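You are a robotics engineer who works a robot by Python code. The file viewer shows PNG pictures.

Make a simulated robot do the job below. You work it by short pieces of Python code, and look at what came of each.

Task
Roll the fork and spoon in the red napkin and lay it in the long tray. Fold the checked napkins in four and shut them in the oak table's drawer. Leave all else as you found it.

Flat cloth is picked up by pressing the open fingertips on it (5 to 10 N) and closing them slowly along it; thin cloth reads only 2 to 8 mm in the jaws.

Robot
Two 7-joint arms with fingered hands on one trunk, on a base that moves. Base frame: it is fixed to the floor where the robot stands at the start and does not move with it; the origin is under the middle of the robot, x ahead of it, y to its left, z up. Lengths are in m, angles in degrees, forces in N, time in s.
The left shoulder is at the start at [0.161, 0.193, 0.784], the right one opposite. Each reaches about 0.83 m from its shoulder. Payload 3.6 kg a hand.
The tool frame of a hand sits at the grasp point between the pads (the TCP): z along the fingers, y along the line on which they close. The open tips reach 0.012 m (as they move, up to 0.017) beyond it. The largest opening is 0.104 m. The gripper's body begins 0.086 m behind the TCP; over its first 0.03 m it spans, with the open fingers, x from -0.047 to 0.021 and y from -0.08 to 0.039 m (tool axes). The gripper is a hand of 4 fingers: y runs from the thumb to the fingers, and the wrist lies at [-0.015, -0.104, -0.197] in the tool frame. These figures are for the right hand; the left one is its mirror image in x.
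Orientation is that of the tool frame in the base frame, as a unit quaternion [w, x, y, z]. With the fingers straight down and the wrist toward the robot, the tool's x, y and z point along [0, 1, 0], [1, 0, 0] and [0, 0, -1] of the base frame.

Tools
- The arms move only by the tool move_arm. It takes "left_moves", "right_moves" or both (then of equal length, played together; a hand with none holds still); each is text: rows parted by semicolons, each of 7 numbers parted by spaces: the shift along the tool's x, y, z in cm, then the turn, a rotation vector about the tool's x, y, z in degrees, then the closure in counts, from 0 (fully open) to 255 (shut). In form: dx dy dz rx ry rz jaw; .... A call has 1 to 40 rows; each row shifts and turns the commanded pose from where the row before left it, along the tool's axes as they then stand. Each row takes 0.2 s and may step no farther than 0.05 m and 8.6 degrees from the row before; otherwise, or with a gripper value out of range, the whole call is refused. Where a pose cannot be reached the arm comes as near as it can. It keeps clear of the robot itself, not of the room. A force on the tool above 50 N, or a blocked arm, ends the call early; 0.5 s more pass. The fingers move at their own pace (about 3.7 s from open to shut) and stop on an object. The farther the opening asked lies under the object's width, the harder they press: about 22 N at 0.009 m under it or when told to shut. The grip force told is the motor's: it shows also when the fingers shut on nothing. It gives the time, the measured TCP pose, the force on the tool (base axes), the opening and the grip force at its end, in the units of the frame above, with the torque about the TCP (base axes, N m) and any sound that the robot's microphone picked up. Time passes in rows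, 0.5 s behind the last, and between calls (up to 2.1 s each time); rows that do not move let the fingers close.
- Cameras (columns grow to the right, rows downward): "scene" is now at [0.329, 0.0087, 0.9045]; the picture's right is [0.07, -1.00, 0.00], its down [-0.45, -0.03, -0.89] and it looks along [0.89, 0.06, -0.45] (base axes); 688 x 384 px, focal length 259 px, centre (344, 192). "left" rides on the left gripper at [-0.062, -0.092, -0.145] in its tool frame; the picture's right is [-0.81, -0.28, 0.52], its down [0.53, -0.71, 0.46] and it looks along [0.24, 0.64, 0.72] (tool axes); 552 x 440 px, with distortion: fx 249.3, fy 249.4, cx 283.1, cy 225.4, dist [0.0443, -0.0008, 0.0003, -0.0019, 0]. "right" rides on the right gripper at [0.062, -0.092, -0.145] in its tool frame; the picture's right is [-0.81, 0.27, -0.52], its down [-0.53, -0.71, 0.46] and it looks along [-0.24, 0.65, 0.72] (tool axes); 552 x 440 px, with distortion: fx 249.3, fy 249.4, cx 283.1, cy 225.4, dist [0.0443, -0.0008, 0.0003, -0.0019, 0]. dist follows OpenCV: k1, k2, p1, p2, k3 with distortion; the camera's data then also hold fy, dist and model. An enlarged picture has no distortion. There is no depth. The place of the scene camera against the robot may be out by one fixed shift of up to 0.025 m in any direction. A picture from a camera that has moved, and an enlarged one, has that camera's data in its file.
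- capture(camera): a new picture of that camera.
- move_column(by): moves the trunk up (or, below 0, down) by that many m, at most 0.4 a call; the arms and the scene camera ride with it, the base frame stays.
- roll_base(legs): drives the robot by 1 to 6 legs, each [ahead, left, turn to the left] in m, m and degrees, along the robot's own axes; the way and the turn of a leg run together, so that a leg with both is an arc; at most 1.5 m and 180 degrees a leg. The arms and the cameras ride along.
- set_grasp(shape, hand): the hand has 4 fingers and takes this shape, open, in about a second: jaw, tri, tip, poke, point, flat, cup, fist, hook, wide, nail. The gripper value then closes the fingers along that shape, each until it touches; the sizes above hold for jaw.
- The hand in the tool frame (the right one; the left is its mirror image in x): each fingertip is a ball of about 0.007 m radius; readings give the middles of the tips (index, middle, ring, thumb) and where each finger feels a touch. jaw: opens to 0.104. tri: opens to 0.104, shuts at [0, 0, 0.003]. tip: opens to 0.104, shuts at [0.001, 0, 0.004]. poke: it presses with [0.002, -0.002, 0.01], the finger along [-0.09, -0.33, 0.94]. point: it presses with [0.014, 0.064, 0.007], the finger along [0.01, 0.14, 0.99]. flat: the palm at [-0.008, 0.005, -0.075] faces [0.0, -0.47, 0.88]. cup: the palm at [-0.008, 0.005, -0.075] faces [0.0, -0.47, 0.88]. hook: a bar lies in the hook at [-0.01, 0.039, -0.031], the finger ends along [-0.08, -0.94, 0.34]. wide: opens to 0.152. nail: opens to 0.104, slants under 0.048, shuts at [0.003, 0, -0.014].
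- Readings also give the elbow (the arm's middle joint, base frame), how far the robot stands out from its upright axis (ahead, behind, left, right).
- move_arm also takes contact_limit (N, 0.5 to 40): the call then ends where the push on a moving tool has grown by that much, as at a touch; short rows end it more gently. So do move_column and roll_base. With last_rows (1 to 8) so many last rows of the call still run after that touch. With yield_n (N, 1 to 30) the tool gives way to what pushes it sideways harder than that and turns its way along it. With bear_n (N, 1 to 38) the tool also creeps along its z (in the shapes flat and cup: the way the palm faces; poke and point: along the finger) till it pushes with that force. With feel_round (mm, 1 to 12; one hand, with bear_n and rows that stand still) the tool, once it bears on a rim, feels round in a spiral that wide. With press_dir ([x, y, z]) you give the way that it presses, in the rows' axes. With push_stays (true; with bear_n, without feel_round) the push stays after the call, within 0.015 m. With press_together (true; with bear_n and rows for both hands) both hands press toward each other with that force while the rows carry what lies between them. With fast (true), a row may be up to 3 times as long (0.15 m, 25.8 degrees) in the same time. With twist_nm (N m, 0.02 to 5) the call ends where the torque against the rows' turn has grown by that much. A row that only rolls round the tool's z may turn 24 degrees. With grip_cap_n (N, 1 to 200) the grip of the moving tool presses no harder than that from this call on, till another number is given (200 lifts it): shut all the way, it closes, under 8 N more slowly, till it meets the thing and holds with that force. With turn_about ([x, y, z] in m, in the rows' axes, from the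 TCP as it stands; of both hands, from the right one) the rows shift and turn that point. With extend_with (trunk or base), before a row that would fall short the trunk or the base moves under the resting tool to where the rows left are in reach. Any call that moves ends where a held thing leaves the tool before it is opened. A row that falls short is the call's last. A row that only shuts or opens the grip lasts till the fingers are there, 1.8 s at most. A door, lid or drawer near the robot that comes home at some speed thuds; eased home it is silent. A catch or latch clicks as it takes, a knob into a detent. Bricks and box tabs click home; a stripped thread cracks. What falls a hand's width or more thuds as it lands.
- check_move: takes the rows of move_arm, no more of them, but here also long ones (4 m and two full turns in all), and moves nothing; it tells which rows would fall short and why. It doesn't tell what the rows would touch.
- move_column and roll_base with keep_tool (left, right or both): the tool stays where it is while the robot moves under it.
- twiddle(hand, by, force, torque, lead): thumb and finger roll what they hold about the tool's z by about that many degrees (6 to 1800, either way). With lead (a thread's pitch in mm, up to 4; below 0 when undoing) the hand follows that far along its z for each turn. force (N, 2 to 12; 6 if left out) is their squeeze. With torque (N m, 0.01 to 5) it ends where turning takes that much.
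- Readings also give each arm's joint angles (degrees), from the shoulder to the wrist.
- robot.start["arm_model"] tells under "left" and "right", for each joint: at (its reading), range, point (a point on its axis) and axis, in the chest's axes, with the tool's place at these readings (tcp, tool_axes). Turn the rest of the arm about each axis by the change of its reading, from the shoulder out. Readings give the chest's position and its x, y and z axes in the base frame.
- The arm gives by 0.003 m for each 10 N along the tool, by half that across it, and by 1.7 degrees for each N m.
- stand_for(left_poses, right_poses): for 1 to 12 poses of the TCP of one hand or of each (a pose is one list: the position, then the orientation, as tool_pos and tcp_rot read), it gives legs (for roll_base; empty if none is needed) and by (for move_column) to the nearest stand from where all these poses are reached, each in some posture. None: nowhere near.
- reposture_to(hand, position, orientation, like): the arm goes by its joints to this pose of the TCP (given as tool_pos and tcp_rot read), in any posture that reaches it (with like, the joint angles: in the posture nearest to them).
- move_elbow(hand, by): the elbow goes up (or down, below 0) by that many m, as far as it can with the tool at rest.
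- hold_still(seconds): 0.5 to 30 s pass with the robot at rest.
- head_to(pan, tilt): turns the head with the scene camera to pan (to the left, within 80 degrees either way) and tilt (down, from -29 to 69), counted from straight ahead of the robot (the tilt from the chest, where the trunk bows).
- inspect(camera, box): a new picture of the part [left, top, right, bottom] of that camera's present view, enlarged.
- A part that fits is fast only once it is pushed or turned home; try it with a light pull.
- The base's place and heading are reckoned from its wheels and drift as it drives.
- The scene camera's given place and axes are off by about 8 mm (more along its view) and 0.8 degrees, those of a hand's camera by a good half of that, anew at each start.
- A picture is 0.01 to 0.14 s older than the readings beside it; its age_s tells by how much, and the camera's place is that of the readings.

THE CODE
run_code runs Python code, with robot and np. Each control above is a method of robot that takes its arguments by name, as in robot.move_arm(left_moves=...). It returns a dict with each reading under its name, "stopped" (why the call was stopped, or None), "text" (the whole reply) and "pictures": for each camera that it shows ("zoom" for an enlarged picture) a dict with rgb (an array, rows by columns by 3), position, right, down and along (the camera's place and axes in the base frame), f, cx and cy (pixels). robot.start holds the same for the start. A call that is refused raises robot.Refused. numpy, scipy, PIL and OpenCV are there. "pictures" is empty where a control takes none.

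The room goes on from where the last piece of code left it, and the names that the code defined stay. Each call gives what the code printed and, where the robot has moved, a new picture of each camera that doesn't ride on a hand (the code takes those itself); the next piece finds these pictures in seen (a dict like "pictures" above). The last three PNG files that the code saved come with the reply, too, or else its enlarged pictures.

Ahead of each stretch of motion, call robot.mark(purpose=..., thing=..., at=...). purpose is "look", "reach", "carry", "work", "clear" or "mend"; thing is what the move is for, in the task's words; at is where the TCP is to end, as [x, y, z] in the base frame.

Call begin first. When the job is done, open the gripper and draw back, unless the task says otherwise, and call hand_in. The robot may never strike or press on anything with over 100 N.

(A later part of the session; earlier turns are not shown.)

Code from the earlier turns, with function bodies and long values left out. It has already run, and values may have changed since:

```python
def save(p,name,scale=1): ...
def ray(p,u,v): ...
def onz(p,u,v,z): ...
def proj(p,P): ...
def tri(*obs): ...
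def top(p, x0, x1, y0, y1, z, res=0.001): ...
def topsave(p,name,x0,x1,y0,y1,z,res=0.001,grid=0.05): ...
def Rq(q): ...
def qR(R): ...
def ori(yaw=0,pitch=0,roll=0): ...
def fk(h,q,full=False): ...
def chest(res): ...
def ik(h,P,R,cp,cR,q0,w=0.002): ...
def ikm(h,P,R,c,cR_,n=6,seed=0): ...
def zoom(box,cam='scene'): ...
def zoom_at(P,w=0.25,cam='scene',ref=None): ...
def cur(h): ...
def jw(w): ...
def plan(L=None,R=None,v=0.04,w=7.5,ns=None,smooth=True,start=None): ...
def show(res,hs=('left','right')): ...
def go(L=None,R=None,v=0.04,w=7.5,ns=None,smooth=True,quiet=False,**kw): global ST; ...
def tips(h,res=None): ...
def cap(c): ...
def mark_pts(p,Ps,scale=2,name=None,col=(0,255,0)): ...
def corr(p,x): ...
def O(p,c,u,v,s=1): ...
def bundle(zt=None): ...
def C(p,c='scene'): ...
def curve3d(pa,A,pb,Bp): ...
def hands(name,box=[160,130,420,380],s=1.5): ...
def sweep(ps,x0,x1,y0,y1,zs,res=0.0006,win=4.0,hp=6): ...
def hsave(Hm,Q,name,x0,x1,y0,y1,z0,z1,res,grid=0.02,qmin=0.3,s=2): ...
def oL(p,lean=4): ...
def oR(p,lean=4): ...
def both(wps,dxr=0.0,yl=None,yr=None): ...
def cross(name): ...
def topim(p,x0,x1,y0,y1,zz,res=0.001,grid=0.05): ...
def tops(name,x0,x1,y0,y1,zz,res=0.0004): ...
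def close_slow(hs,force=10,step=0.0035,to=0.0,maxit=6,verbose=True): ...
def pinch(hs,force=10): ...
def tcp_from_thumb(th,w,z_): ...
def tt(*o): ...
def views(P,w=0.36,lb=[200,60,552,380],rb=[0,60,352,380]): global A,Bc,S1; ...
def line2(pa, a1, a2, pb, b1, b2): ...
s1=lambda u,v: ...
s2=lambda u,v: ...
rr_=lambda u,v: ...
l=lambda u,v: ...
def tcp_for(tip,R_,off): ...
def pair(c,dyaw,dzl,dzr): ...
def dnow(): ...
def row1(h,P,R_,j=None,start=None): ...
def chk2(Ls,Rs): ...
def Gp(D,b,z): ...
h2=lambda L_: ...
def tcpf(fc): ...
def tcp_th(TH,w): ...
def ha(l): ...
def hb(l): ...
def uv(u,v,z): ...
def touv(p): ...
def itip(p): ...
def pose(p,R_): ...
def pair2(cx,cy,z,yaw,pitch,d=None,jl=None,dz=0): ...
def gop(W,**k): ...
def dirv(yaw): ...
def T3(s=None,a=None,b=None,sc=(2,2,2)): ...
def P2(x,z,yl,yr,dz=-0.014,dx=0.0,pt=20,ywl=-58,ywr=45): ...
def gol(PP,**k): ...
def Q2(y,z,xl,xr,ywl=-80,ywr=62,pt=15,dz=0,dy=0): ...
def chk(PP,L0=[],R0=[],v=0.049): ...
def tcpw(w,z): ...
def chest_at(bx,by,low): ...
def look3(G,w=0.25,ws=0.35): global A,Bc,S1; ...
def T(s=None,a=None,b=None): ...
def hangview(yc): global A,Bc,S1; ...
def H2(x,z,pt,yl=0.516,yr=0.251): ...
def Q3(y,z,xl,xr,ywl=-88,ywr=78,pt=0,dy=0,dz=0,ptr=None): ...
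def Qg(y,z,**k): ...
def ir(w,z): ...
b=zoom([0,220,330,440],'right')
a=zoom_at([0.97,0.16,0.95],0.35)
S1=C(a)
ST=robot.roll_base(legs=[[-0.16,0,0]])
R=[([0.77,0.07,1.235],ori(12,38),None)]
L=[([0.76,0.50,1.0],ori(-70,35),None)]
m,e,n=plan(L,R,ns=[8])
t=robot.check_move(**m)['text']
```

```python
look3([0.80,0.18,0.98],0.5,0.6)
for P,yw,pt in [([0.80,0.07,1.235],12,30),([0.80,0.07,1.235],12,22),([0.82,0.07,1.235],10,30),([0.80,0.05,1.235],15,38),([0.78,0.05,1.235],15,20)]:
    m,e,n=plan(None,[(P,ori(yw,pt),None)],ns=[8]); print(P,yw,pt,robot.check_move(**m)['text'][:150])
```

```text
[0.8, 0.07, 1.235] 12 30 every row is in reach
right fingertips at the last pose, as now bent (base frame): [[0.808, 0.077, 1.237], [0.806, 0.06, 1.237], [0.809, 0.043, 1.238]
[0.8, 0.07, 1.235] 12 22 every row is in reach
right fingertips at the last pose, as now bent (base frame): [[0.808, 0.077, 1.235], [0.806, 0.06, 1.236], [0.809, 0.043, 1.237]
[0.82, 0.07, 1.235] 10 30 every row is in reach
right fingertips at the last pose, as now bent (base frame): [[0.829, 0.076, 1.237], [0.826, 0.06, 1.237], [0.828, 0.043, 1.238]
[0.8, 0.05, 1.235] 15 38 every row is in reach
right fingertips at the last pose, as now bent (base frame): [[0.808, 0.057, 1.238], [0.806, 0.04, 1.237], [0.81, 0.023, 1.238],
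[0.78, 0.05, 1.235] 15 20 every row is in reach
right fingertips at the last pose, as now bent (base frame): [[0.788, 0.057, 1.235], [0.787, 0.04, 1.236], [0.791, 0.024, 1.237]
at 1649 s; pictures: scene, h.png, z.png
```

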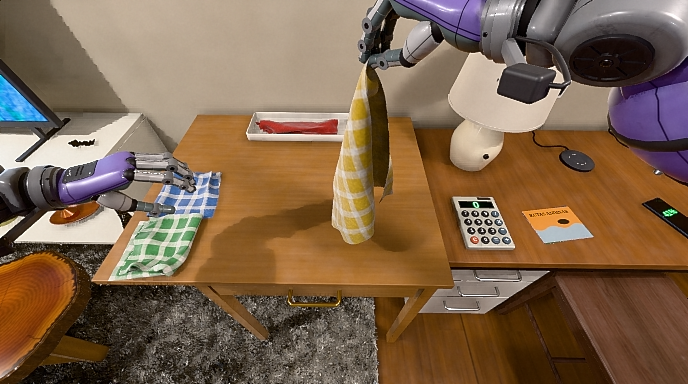

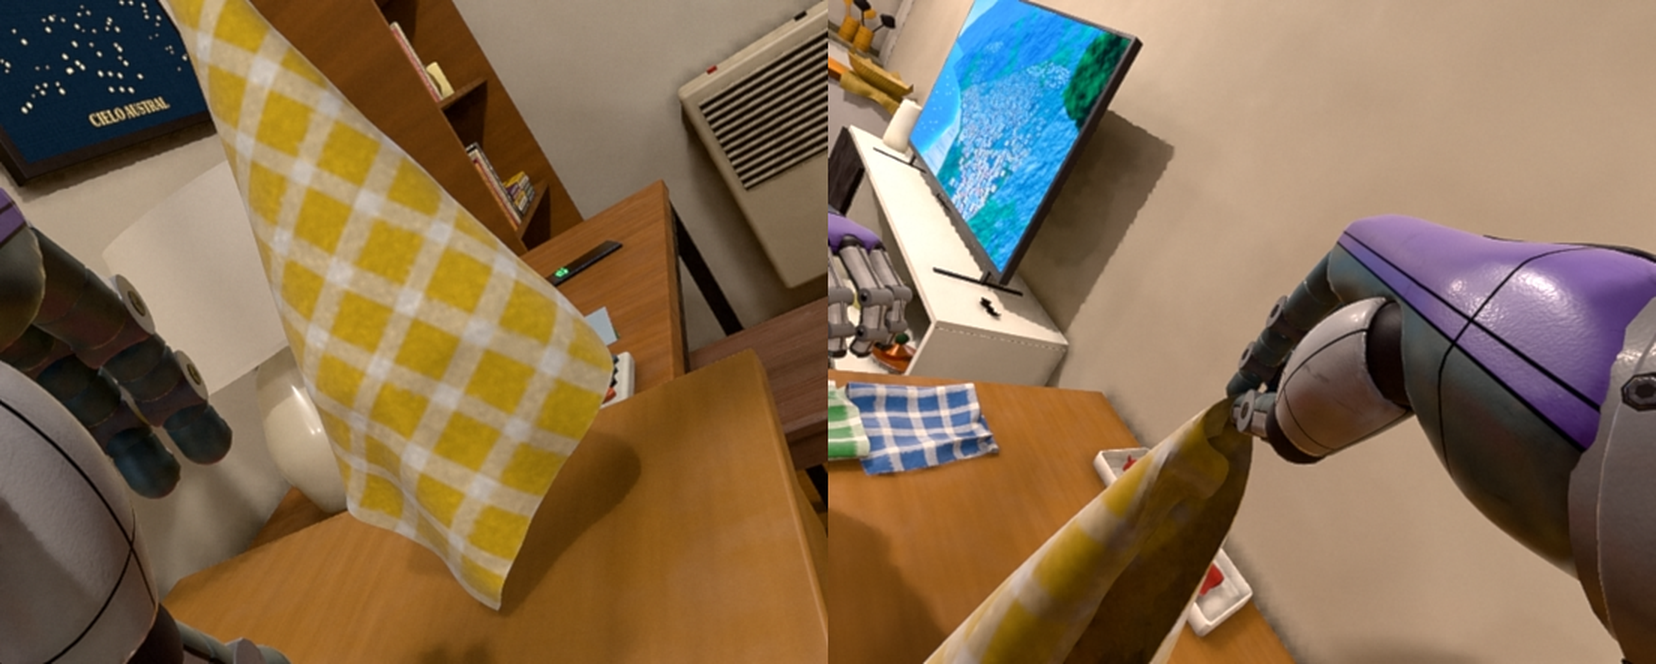

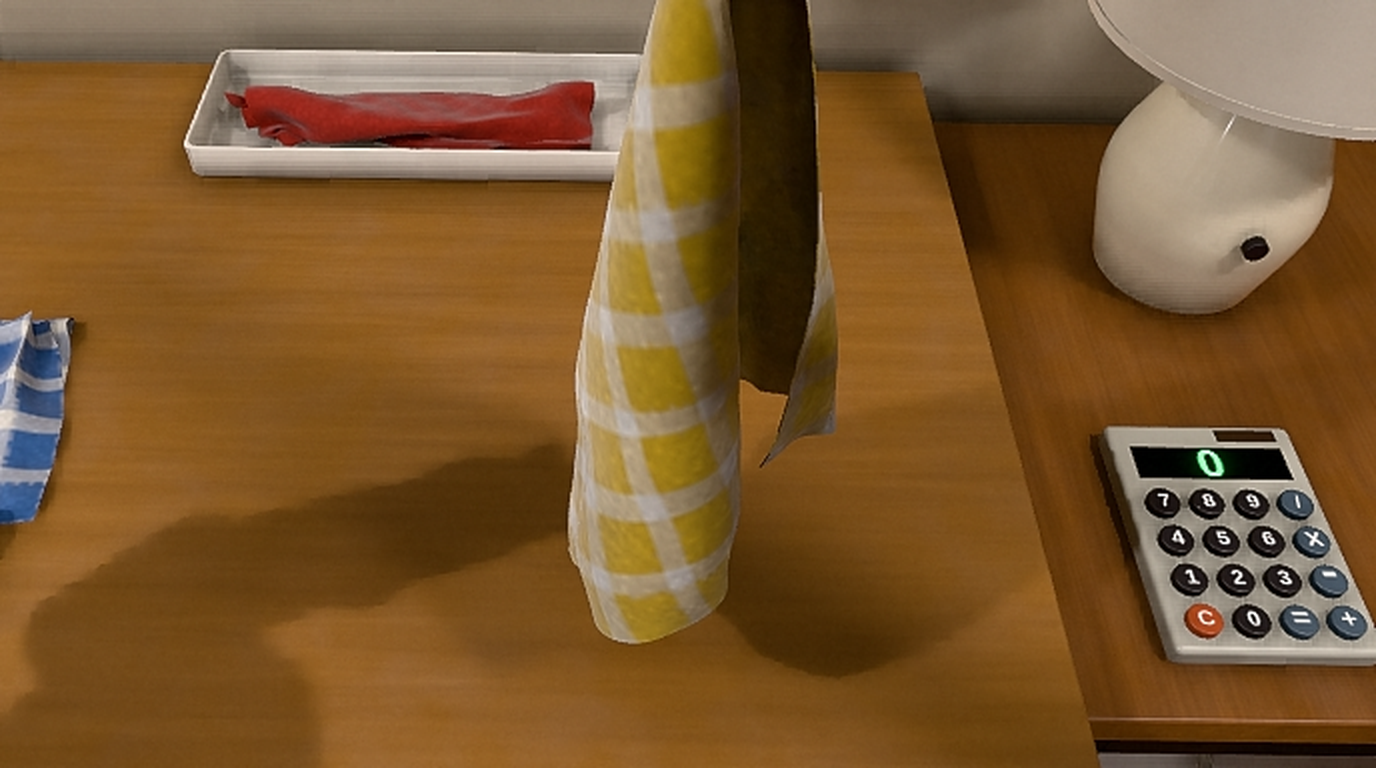

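```python
robot.mark(purpose='carry',thing='yellow checked napkin',at=[0.79,0.06,1.235])
r=go(L=[([0.76,0.50,1.0],ori(-75,38),None)],R=[([0.79,0.06,1.235],ori(12,26),None)],ns=[10]); print(ST['right_fingertips'])
```

```text
t 1652.0 stopped: None
left [0.7588, 0.4997, 0.9997] ypr [-75.3  38.2   0. ] F [0.3, 0.5, 0.5] w 0.0489 g 0.1 q [41, 64, -31, 77, 145, -74, -95]
right [0.7884, 0.0599, 1.2355] ypr [12.2 26.   0. ] F [0.2, -0.8, -0.3] w 0.0031 g 20.3 q [88, 58, -46, 138, 50, -84, 57]
  > left joints allow a turn about the tool's z of: [100.0, -60.0]
  > right joints allow a turn about the tool's z of: [100.0, -230.0]
  > stops so far: 1, the hardest at 62 N
[[0.0051, 0.0098, 0.0047], [-0.0108, 0.0046, 0.0013], [-0.028, 0.0055, -0.0008], [-0.0013, 0.0002, -0.0004]]
at 1652 s; pictures: scene
```

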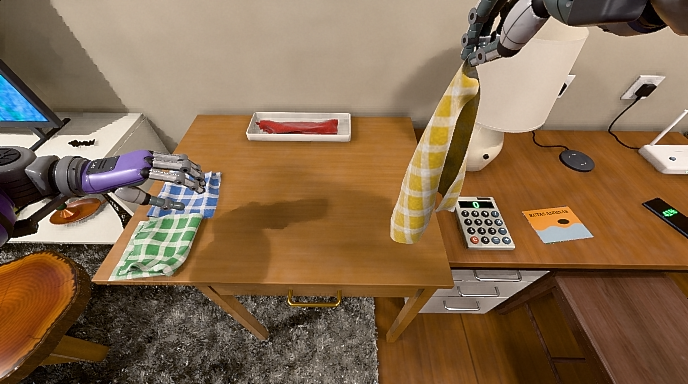

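```python
look3([0.79,0.07,0.95],0.45,0.55)
```

```text
at 1653 s; pictures: h.png, z.png
```

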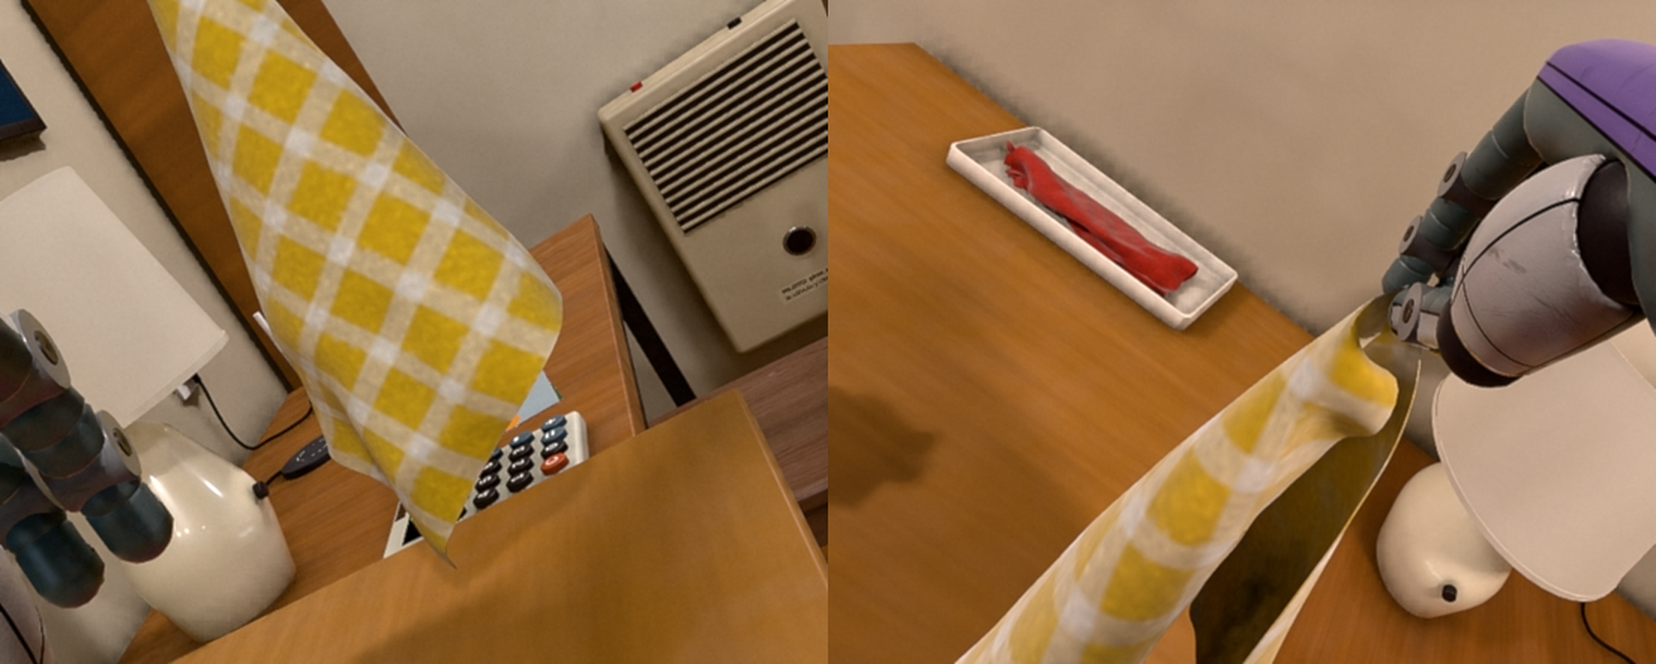

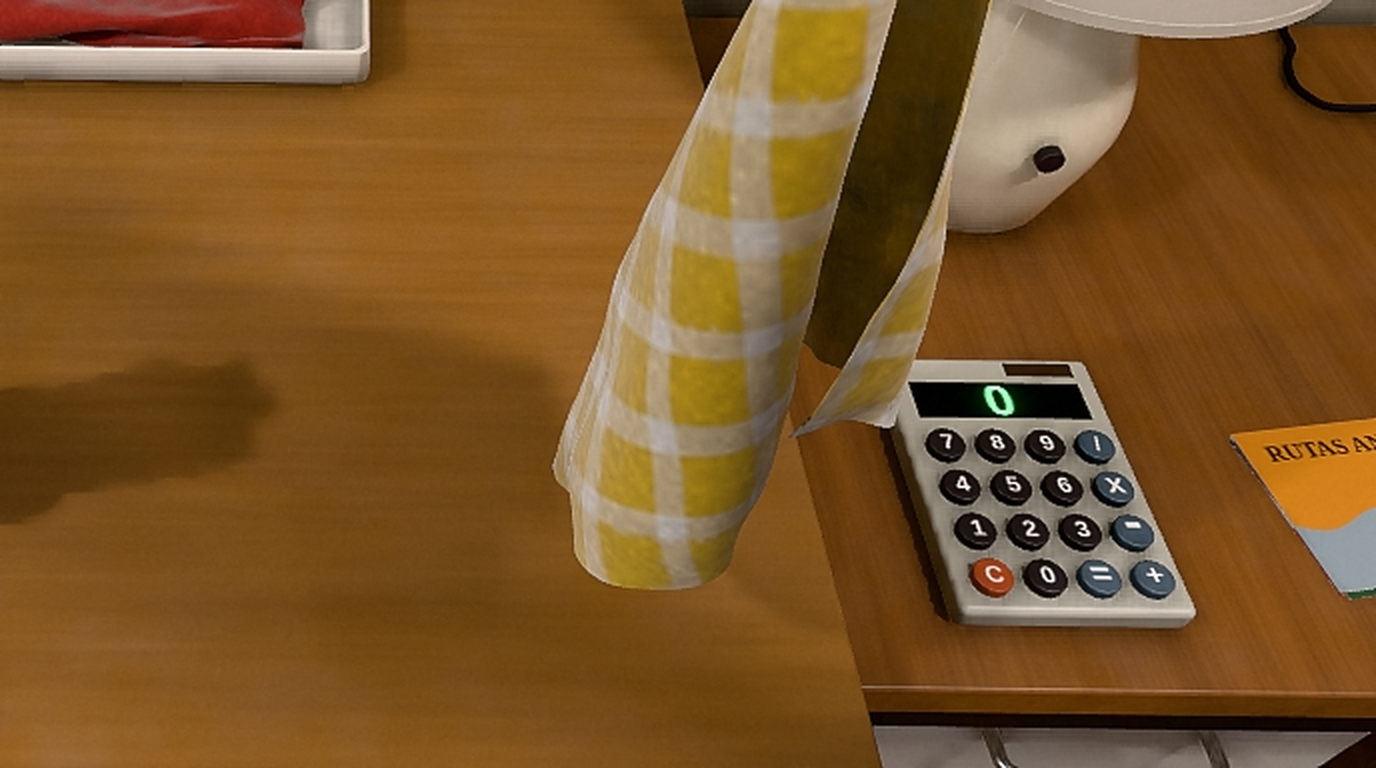

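```python
d=dirv(55)
def Pa(s,z): return np.array([0.79,0.06,z])+d*s
R=[(Pa(0.035,1.20),ori(12,26),None),(Pa(0.12,1.135),ori(14,26),None),(Pa(0.22,1.055),ori(16,26),None),(Pa(0.32,0.97),ori(20,26),None),(Pa(0.41,0.895),ori(25,28),None)]
L=[([0.76,0.51+0.012*i,1.0],None,None) for i in range(5)]
m,e,n=plan(L,R,ns=[3,5,5,5,5]); t=robot.check_move(**m)['text']; print(t[:400])
if 'every row' in t[:30]:
    robot.mark(purpose='work',thing='yellow checked napkin',at=list(R[-1][0]))
    r=go(L=L,R=R,ns=[3,5,5,5,5]); print(ST['right_fingertips'])
    look3([0.9,0.24,0.83],0.5,0.65)
```

```text
right hand would fall short: row 22, 23 (row 22: joint 2 at its end (1 is at the shoulder); short by 0.014 m and 1.0 degrees; the last pose is in reach with the trunk moved by -0.15 m; with extend_with the robot looks for a place from which the rows are in reach)
left fingertips at the last pose, as now bent (base frame): [[0.762, 0.529, 1.017], [0.778, 0.533, 1.017], [0.794, 0.539, 1.021], [0.754
at 1655 s; pictures: scene
```

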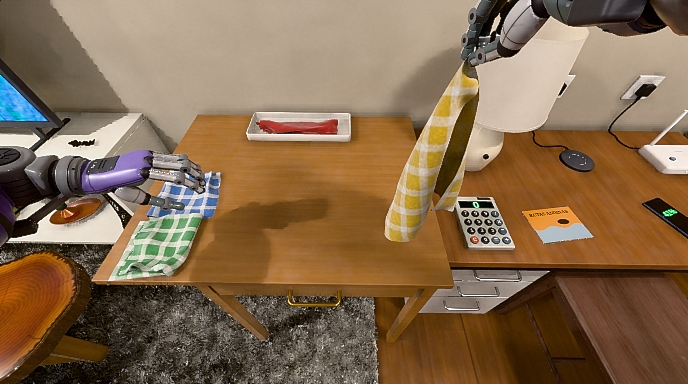

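```python
ok=False
for ye,pe in [(45,30),(52,32),(58,35)]:
    R=[(Pa(0.035,1.20),ori(12,26),None),(Pa(0.12,1.135),ori(15,26),None),(Pa(0.22,1.055),ori(22,26),None),(Pa(0.32,0.97),ori((22+ye)/2,28),None),(Pa(0.41,0.895),ori(ye,pe),None)]
    m,e,n=plan(L,R,ns=[3,5,5,5,5]); t=robot.check_move(**m)['text']; print(ye,pe,t[:200])
    if 'every row' in t[:30]: ok=True; break
if ok:
    robot.mark(purpose='work',thing='yellow checked napkin',at=list(R[-1][0]))
    r=go(L=L,R=R,ns=[3,5,5,5,5]); print(ST['right_fingertips'])
    look3([0.9,0.24,0.83],0.5,0.65)
```

```text
45 30 right hand would fall short: row 21, 22, 23 (row 21: the arm is stretched; short by 0.006 m and 1.0 degrees; the last pose is in reach with the trunk moved by -0.2 m; with extend_with the robot looks 
52 32 right hand would fall short: row 21, 22, 23 (row 21: the arm is stretched; short by 0.007 m and 1.0 degrees; the last pose is in reach with the trunk moved by -0.2 m; with extend_with the robot looks 
58 35 right hand would fall short: row 21, 22, 23 (row 21: joint 3 at its end (1 is at the shoulder); short by 0.012 m and 2.0 degrees; the last pose is in reach with the trunk moved by -0.1 m; with extend_
at 1655 s; pictures: scene
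```

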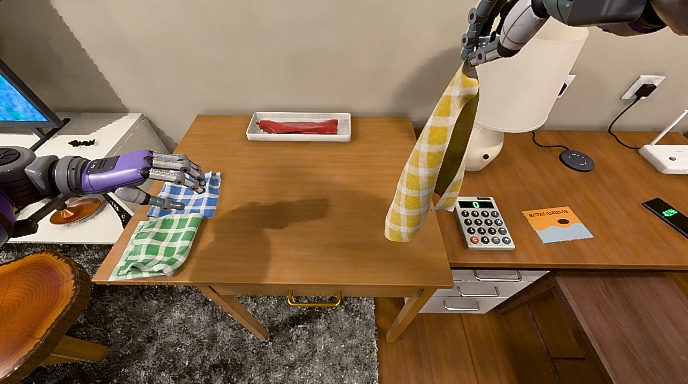

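```python
R=[(Pa(0.035,1.20),ori(12,26),None),(Pa(0.12,1.135),ori(15,26),None),(Pa(0.22,1.055),ori(20,27),None),(Pa(0.33,0.965),ori(28,30),None)]
m,e,n=plan(L[1:],R,ns=[3,5,5,6]); t=robot.check_move(**m)['text']; print(t[:200])
if 'every row' in t[:30]:
    robot.mark(purpose='work',thing='yellow checked napkin',at=list(R[-1][0]))
    r=go(L=L[1:],R=R,ns=[3,5,5,6]); print(ST['right_fingertips'])
    look3([0.9,0.22,0.83],0.5,0.65)
```

```text
every row is in reach
left fingertips at the last pose, as now bent (base frame): [[0.762, 0.529, 1.017], [0.778, 0.534, 1.017], [0.794, 0.54, 1.021], [0.754, 0.581, 0.978]]
right fingertips at the la
t 1659.4 stopped: None
left [0.7599, 0.5575, 1.0009] ypr [-75.3  38.2   0. ] F [0.4, 0.6, 0.1] w 0.0489 g 0.0 q [46, 62, -30, 62, 143, -86, -98]
right [0.9806, 0.33, 0.9652] ypr [27.8 30.1 -0.1] F [0.2, -1.1, -0.1] w 0.0031 g 20.3 q [75, 6, -72, 64, 6, -33, 56]
  > left joints allow a turn about the tool's z of: [80.0, -60.0]
  > right joints allow a turn about the tool's z of: [80.0, -30.0]
  > stops so far: 1, the hardest at 62 N
[[0.0051, 0.0098, 0.0047], [-0.0108, 0.0046, 0.0013], [-0.028, 0.0055, -0.0008], [-0.0013, 0.0002, -0.0004]]
at 1660 s; pictures: scene, h.png, z.png
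```

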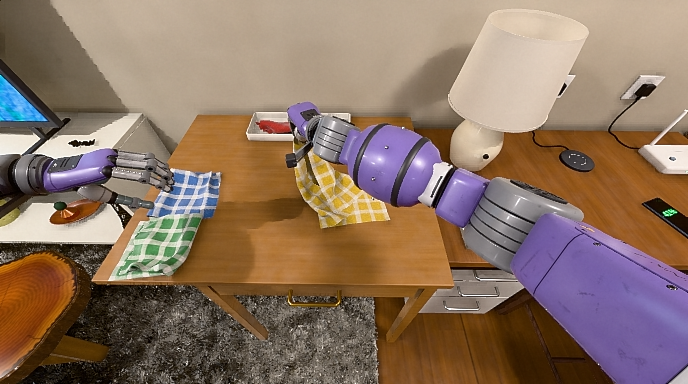

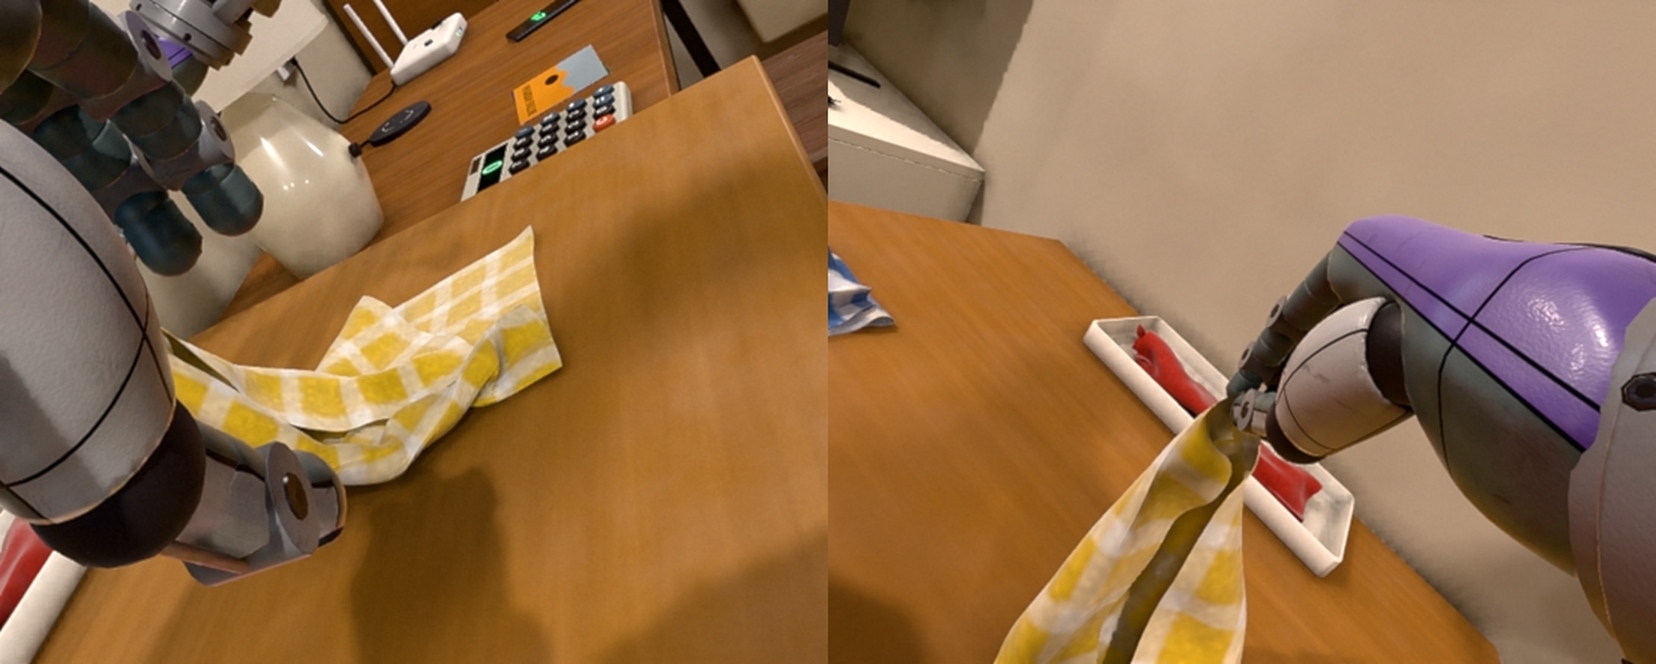

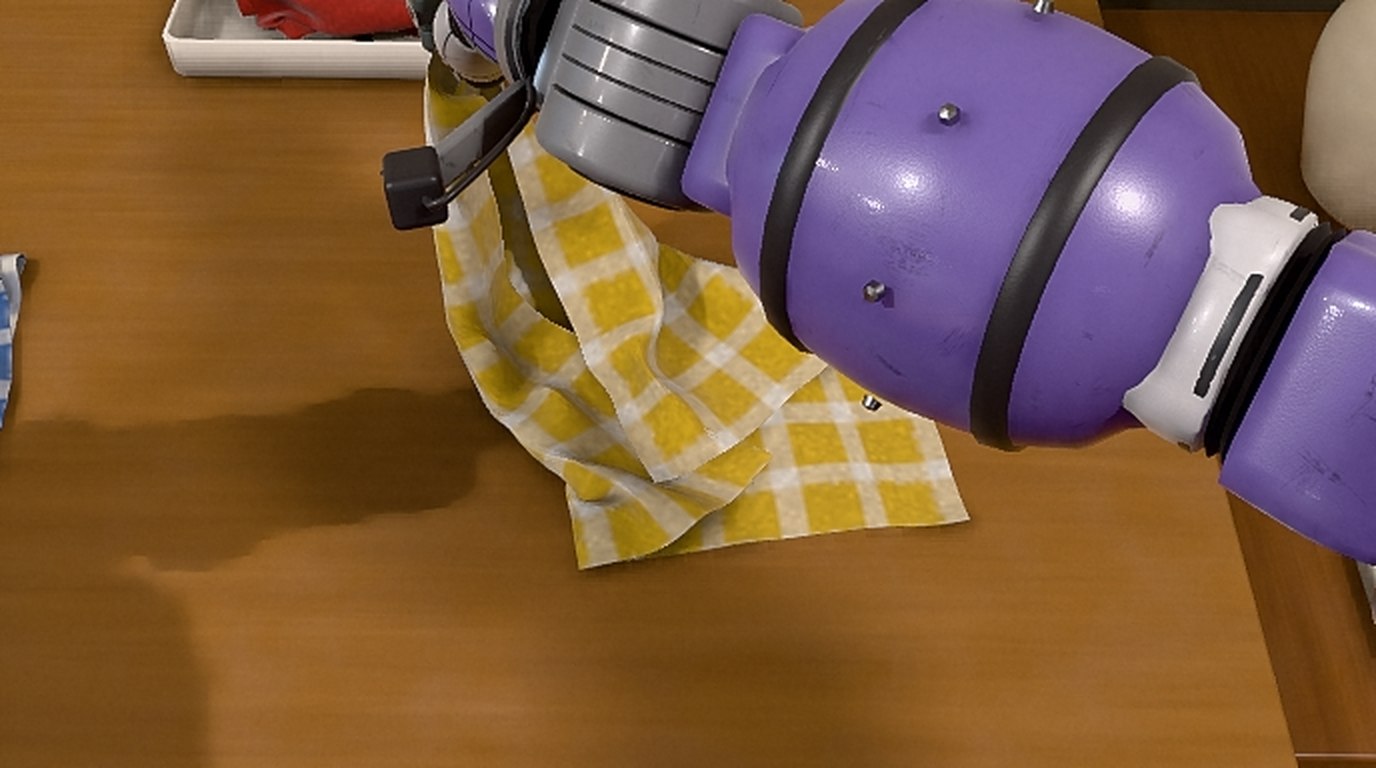

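```python
a=zoom_at([0.9,0.24,0.83],0.26,'left'); save(a,'a.png',2); A=C(a,'left')
p=zoom_at([0.89,0.25,0.82],0.32); save(p,'z.png',2); S1=C(p)
topsave(S1,'t.png',0.76,1.04,0.06,0.42,0.81,res=0.0004,grid=0.02)
```

```text
at 1660 s; pictures: a.png, z.png, t.png
```

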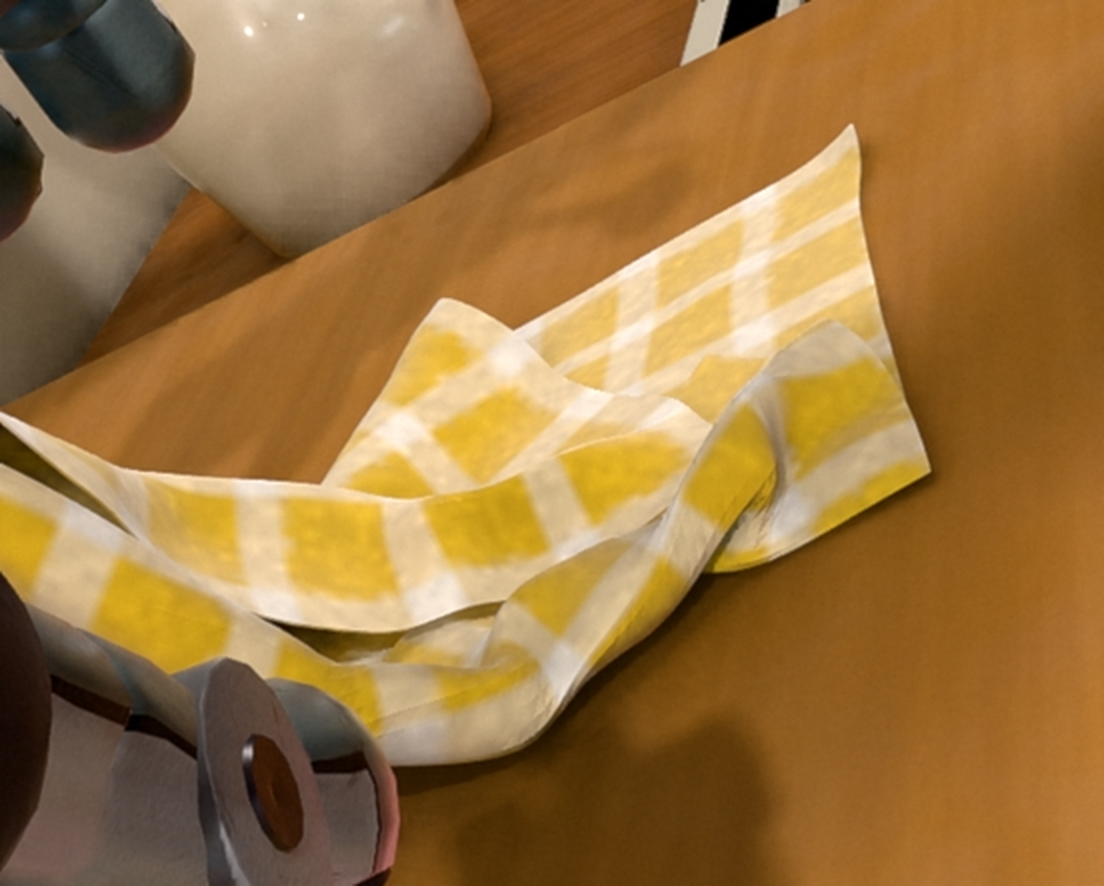

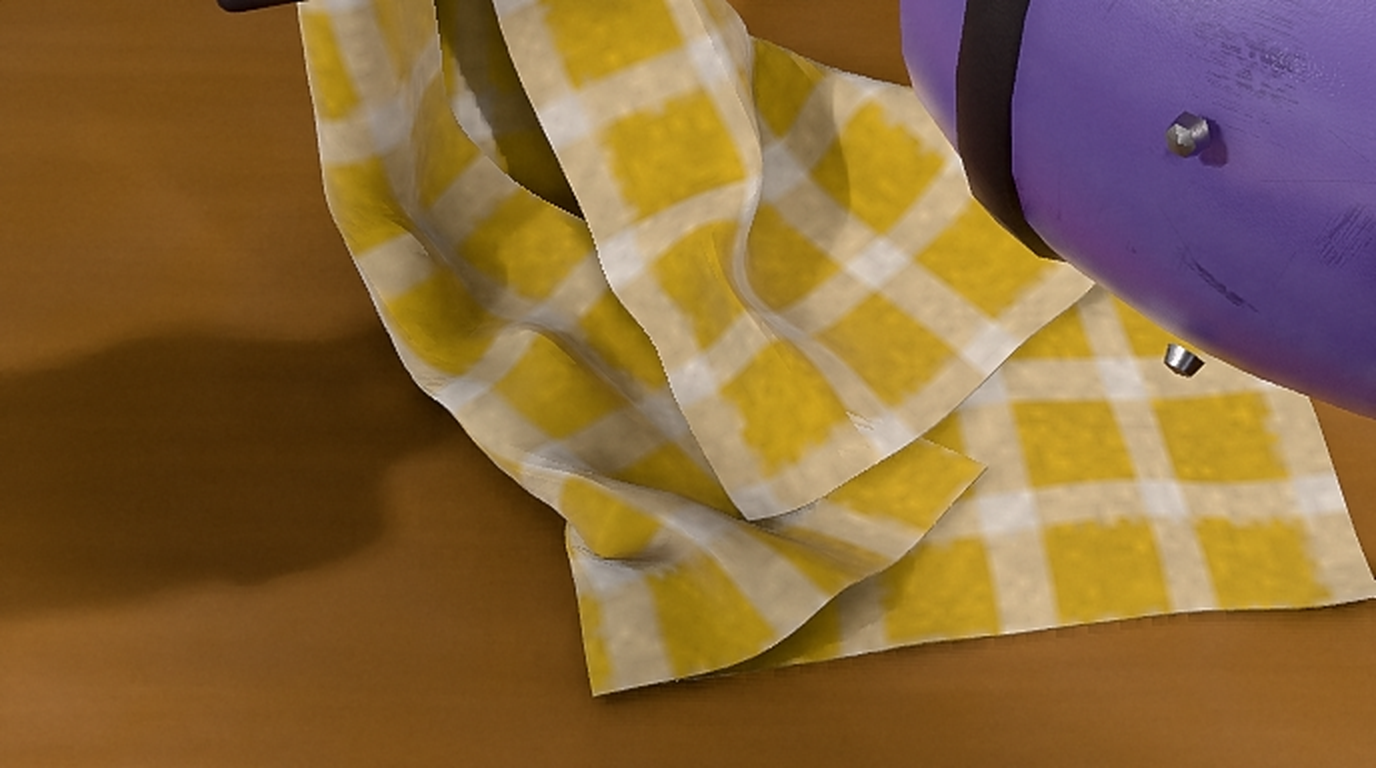

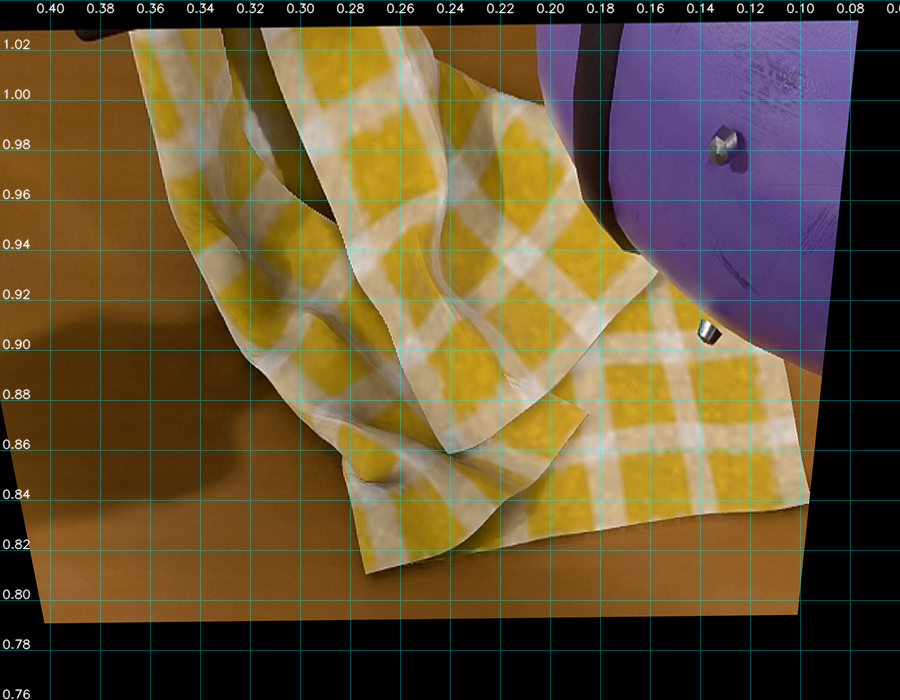

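```python
print(cur('right')[0],cur('left')[0],ST['right_gripper_width'])
print('arch',T3((810,620),(830,322),None,sc=(2,2,2)),'CC',T3((987,466),(705,356),None,sc=(2,2,2)),'fold',T3((594,695),(930,470),None,sc=(2,2,2)))
for P,yw,pt in [([1.02,0.385,0.885],35,45),([1.01,0.375,0.885],35,42),([1.0,0.36,0.885],35,40),([0.995,0.355,0.89],32,36),([0.99,0.345,0.90],32,36)]:
    m,e,n=plan(None,[(P,ori(yw,pt),None)],ns=[6]); print(P,yw,pt,robot.check_move(**m)['text'][:120].split('\n')[0])
```

```text
[0.9806 0.33   0.9652] [0.7599 0.5575 1.0009] 0.0031
arch ([0.8298, 0.2255, 0.8181], [0.0035, 0.0035]) CC ([0.8799, 0.1843, 0.8042], [0.0009, 0.0009]) fold ([0.8148, 0.274, 0.8041], [0.0006, 0.0006])
[1.02, 0.385, 0.885] 35 45 right hand would fall short: row 5, 6 (row 5: the arm is stretched; short by 0.014 m and 2.0 degrees; the last pose is i
[1.01, 0.375, 0.885] 35 42 right hand would fall short: row 5, 6 (row 5: the arm is stretched; short by 0.003 m and 0.0 degrees; the last pose is i
[1.0, 0.36, 0.885] 35 40 right hand would fall short: row 6 (row 6: the arm is stretched; short by 0.003 m and 0.0 degrees; the last pose is in r
[0.995, 0.355, 0.89] 32 36 every row is in reach
[0.99, 0.345, 0.9] 32 36 every row is in reach
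at 1660 s; pictures: scene
```

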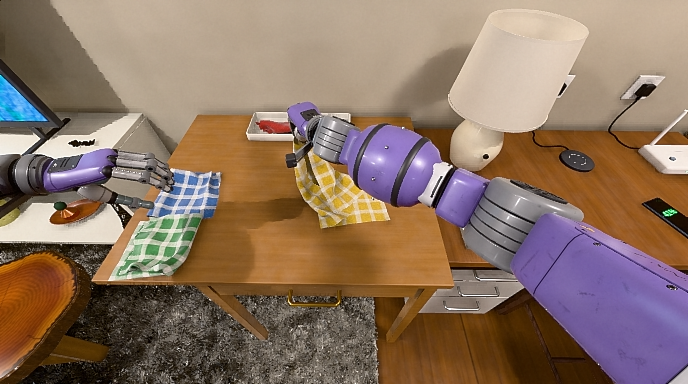

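```python
robot.mark(purpose='carry',thing='yellow checked napkin',at=[0.995,0.355,0.89])
r=go(R=[([0.995,0.355,0.89],ori(32,36),None)],ns=[5],quiet=True)
robot.mark(purpose='clear',thing='yellow checked napkin',at=[0.82,0.08,0.95])
r=go(R=[(None,None,jw(0.04))],ns=[1],quiet=True)
r=go(R=[([0.975,0.33,0.94],ori(34,32),None),([0.88,0.16,0.97],ori(50,22),jw(0.08)),([0.82,0.06,0.94],ori(62,16),jw(0.09))],ns=[3,5,4])
look3([0.88,0.24,0.82],0.35,0.55)
topsave(S1,'t.png',0.74,1.12,0.04,0.48,0.81,res=0.0005,grid=0.02)
```

```text
t 1665.3 stopped: None
right [0.8202, 0.0604, 0.9431] ypr [62.  15.8  0. ] F [0.1, -0.9, -0.1] w 0.0902 g 0.1 q [121, 48, -144, 97, 23, 16, 61]
  > right joints allow a turn about the tool's z of: [180.0, -360.0]
  > stops so far: 1, the hardest at 62 N
at 1665 s; pictures: scene, h.png, z.png, t.png
```

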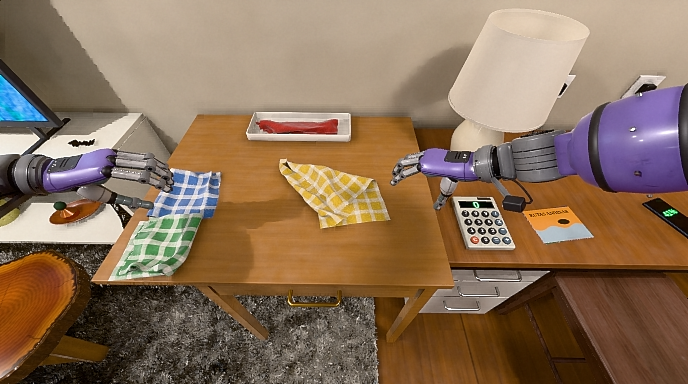

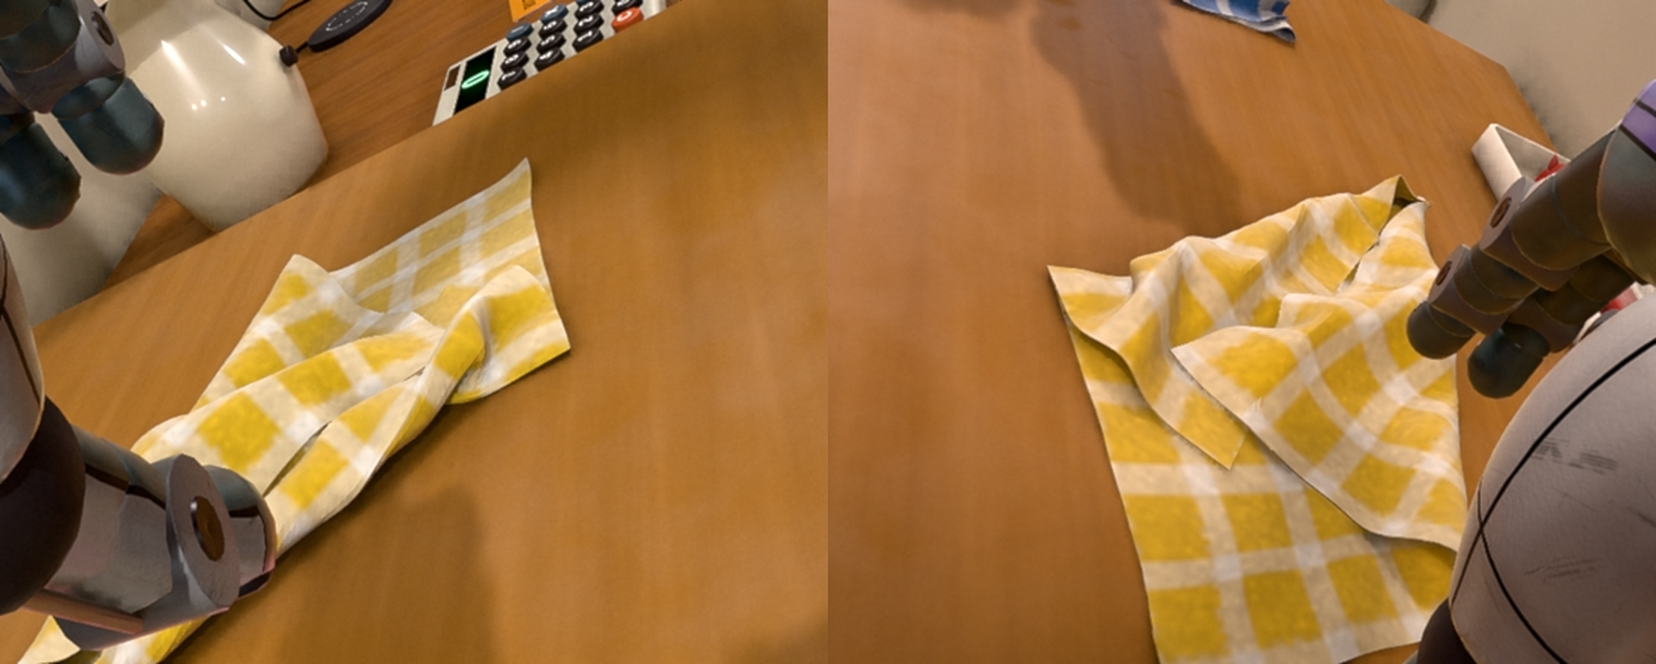

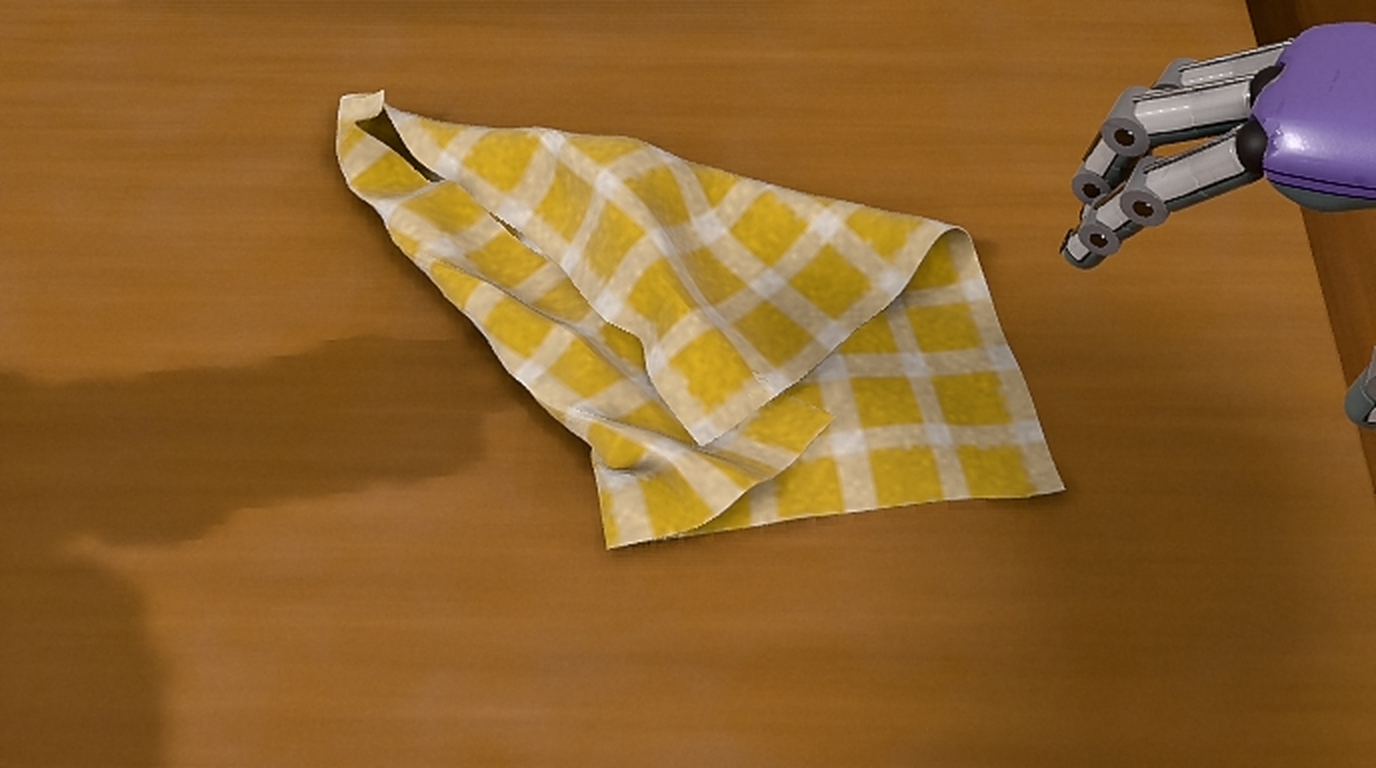

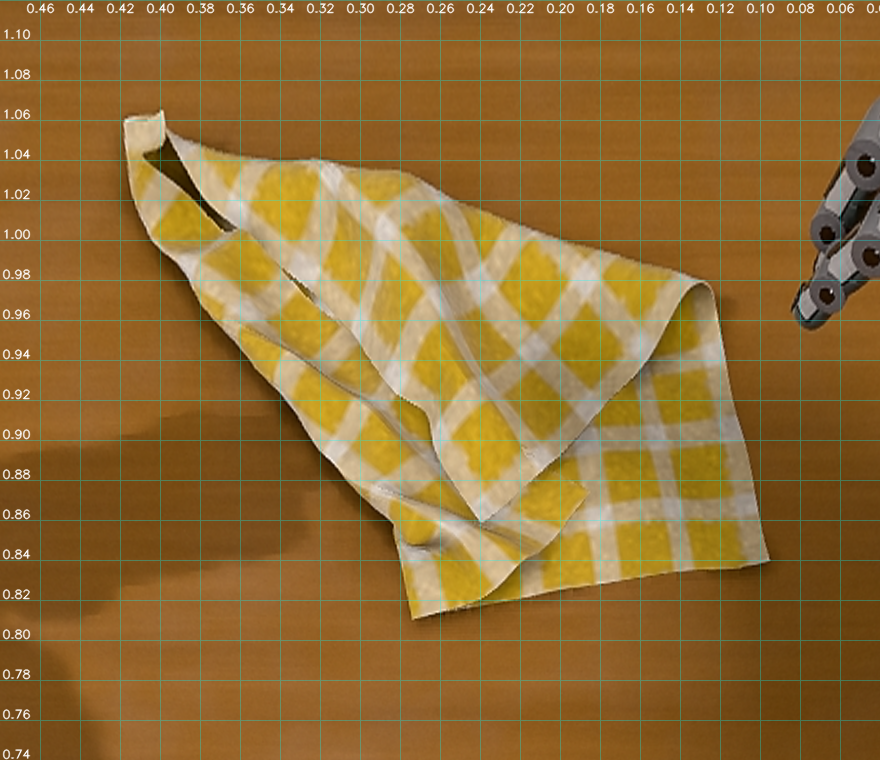

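```python
look3([0.85,0.22,0.81],0.16,0.16)
```

```text
at 1665 s; pictures: h.png, z.png
```

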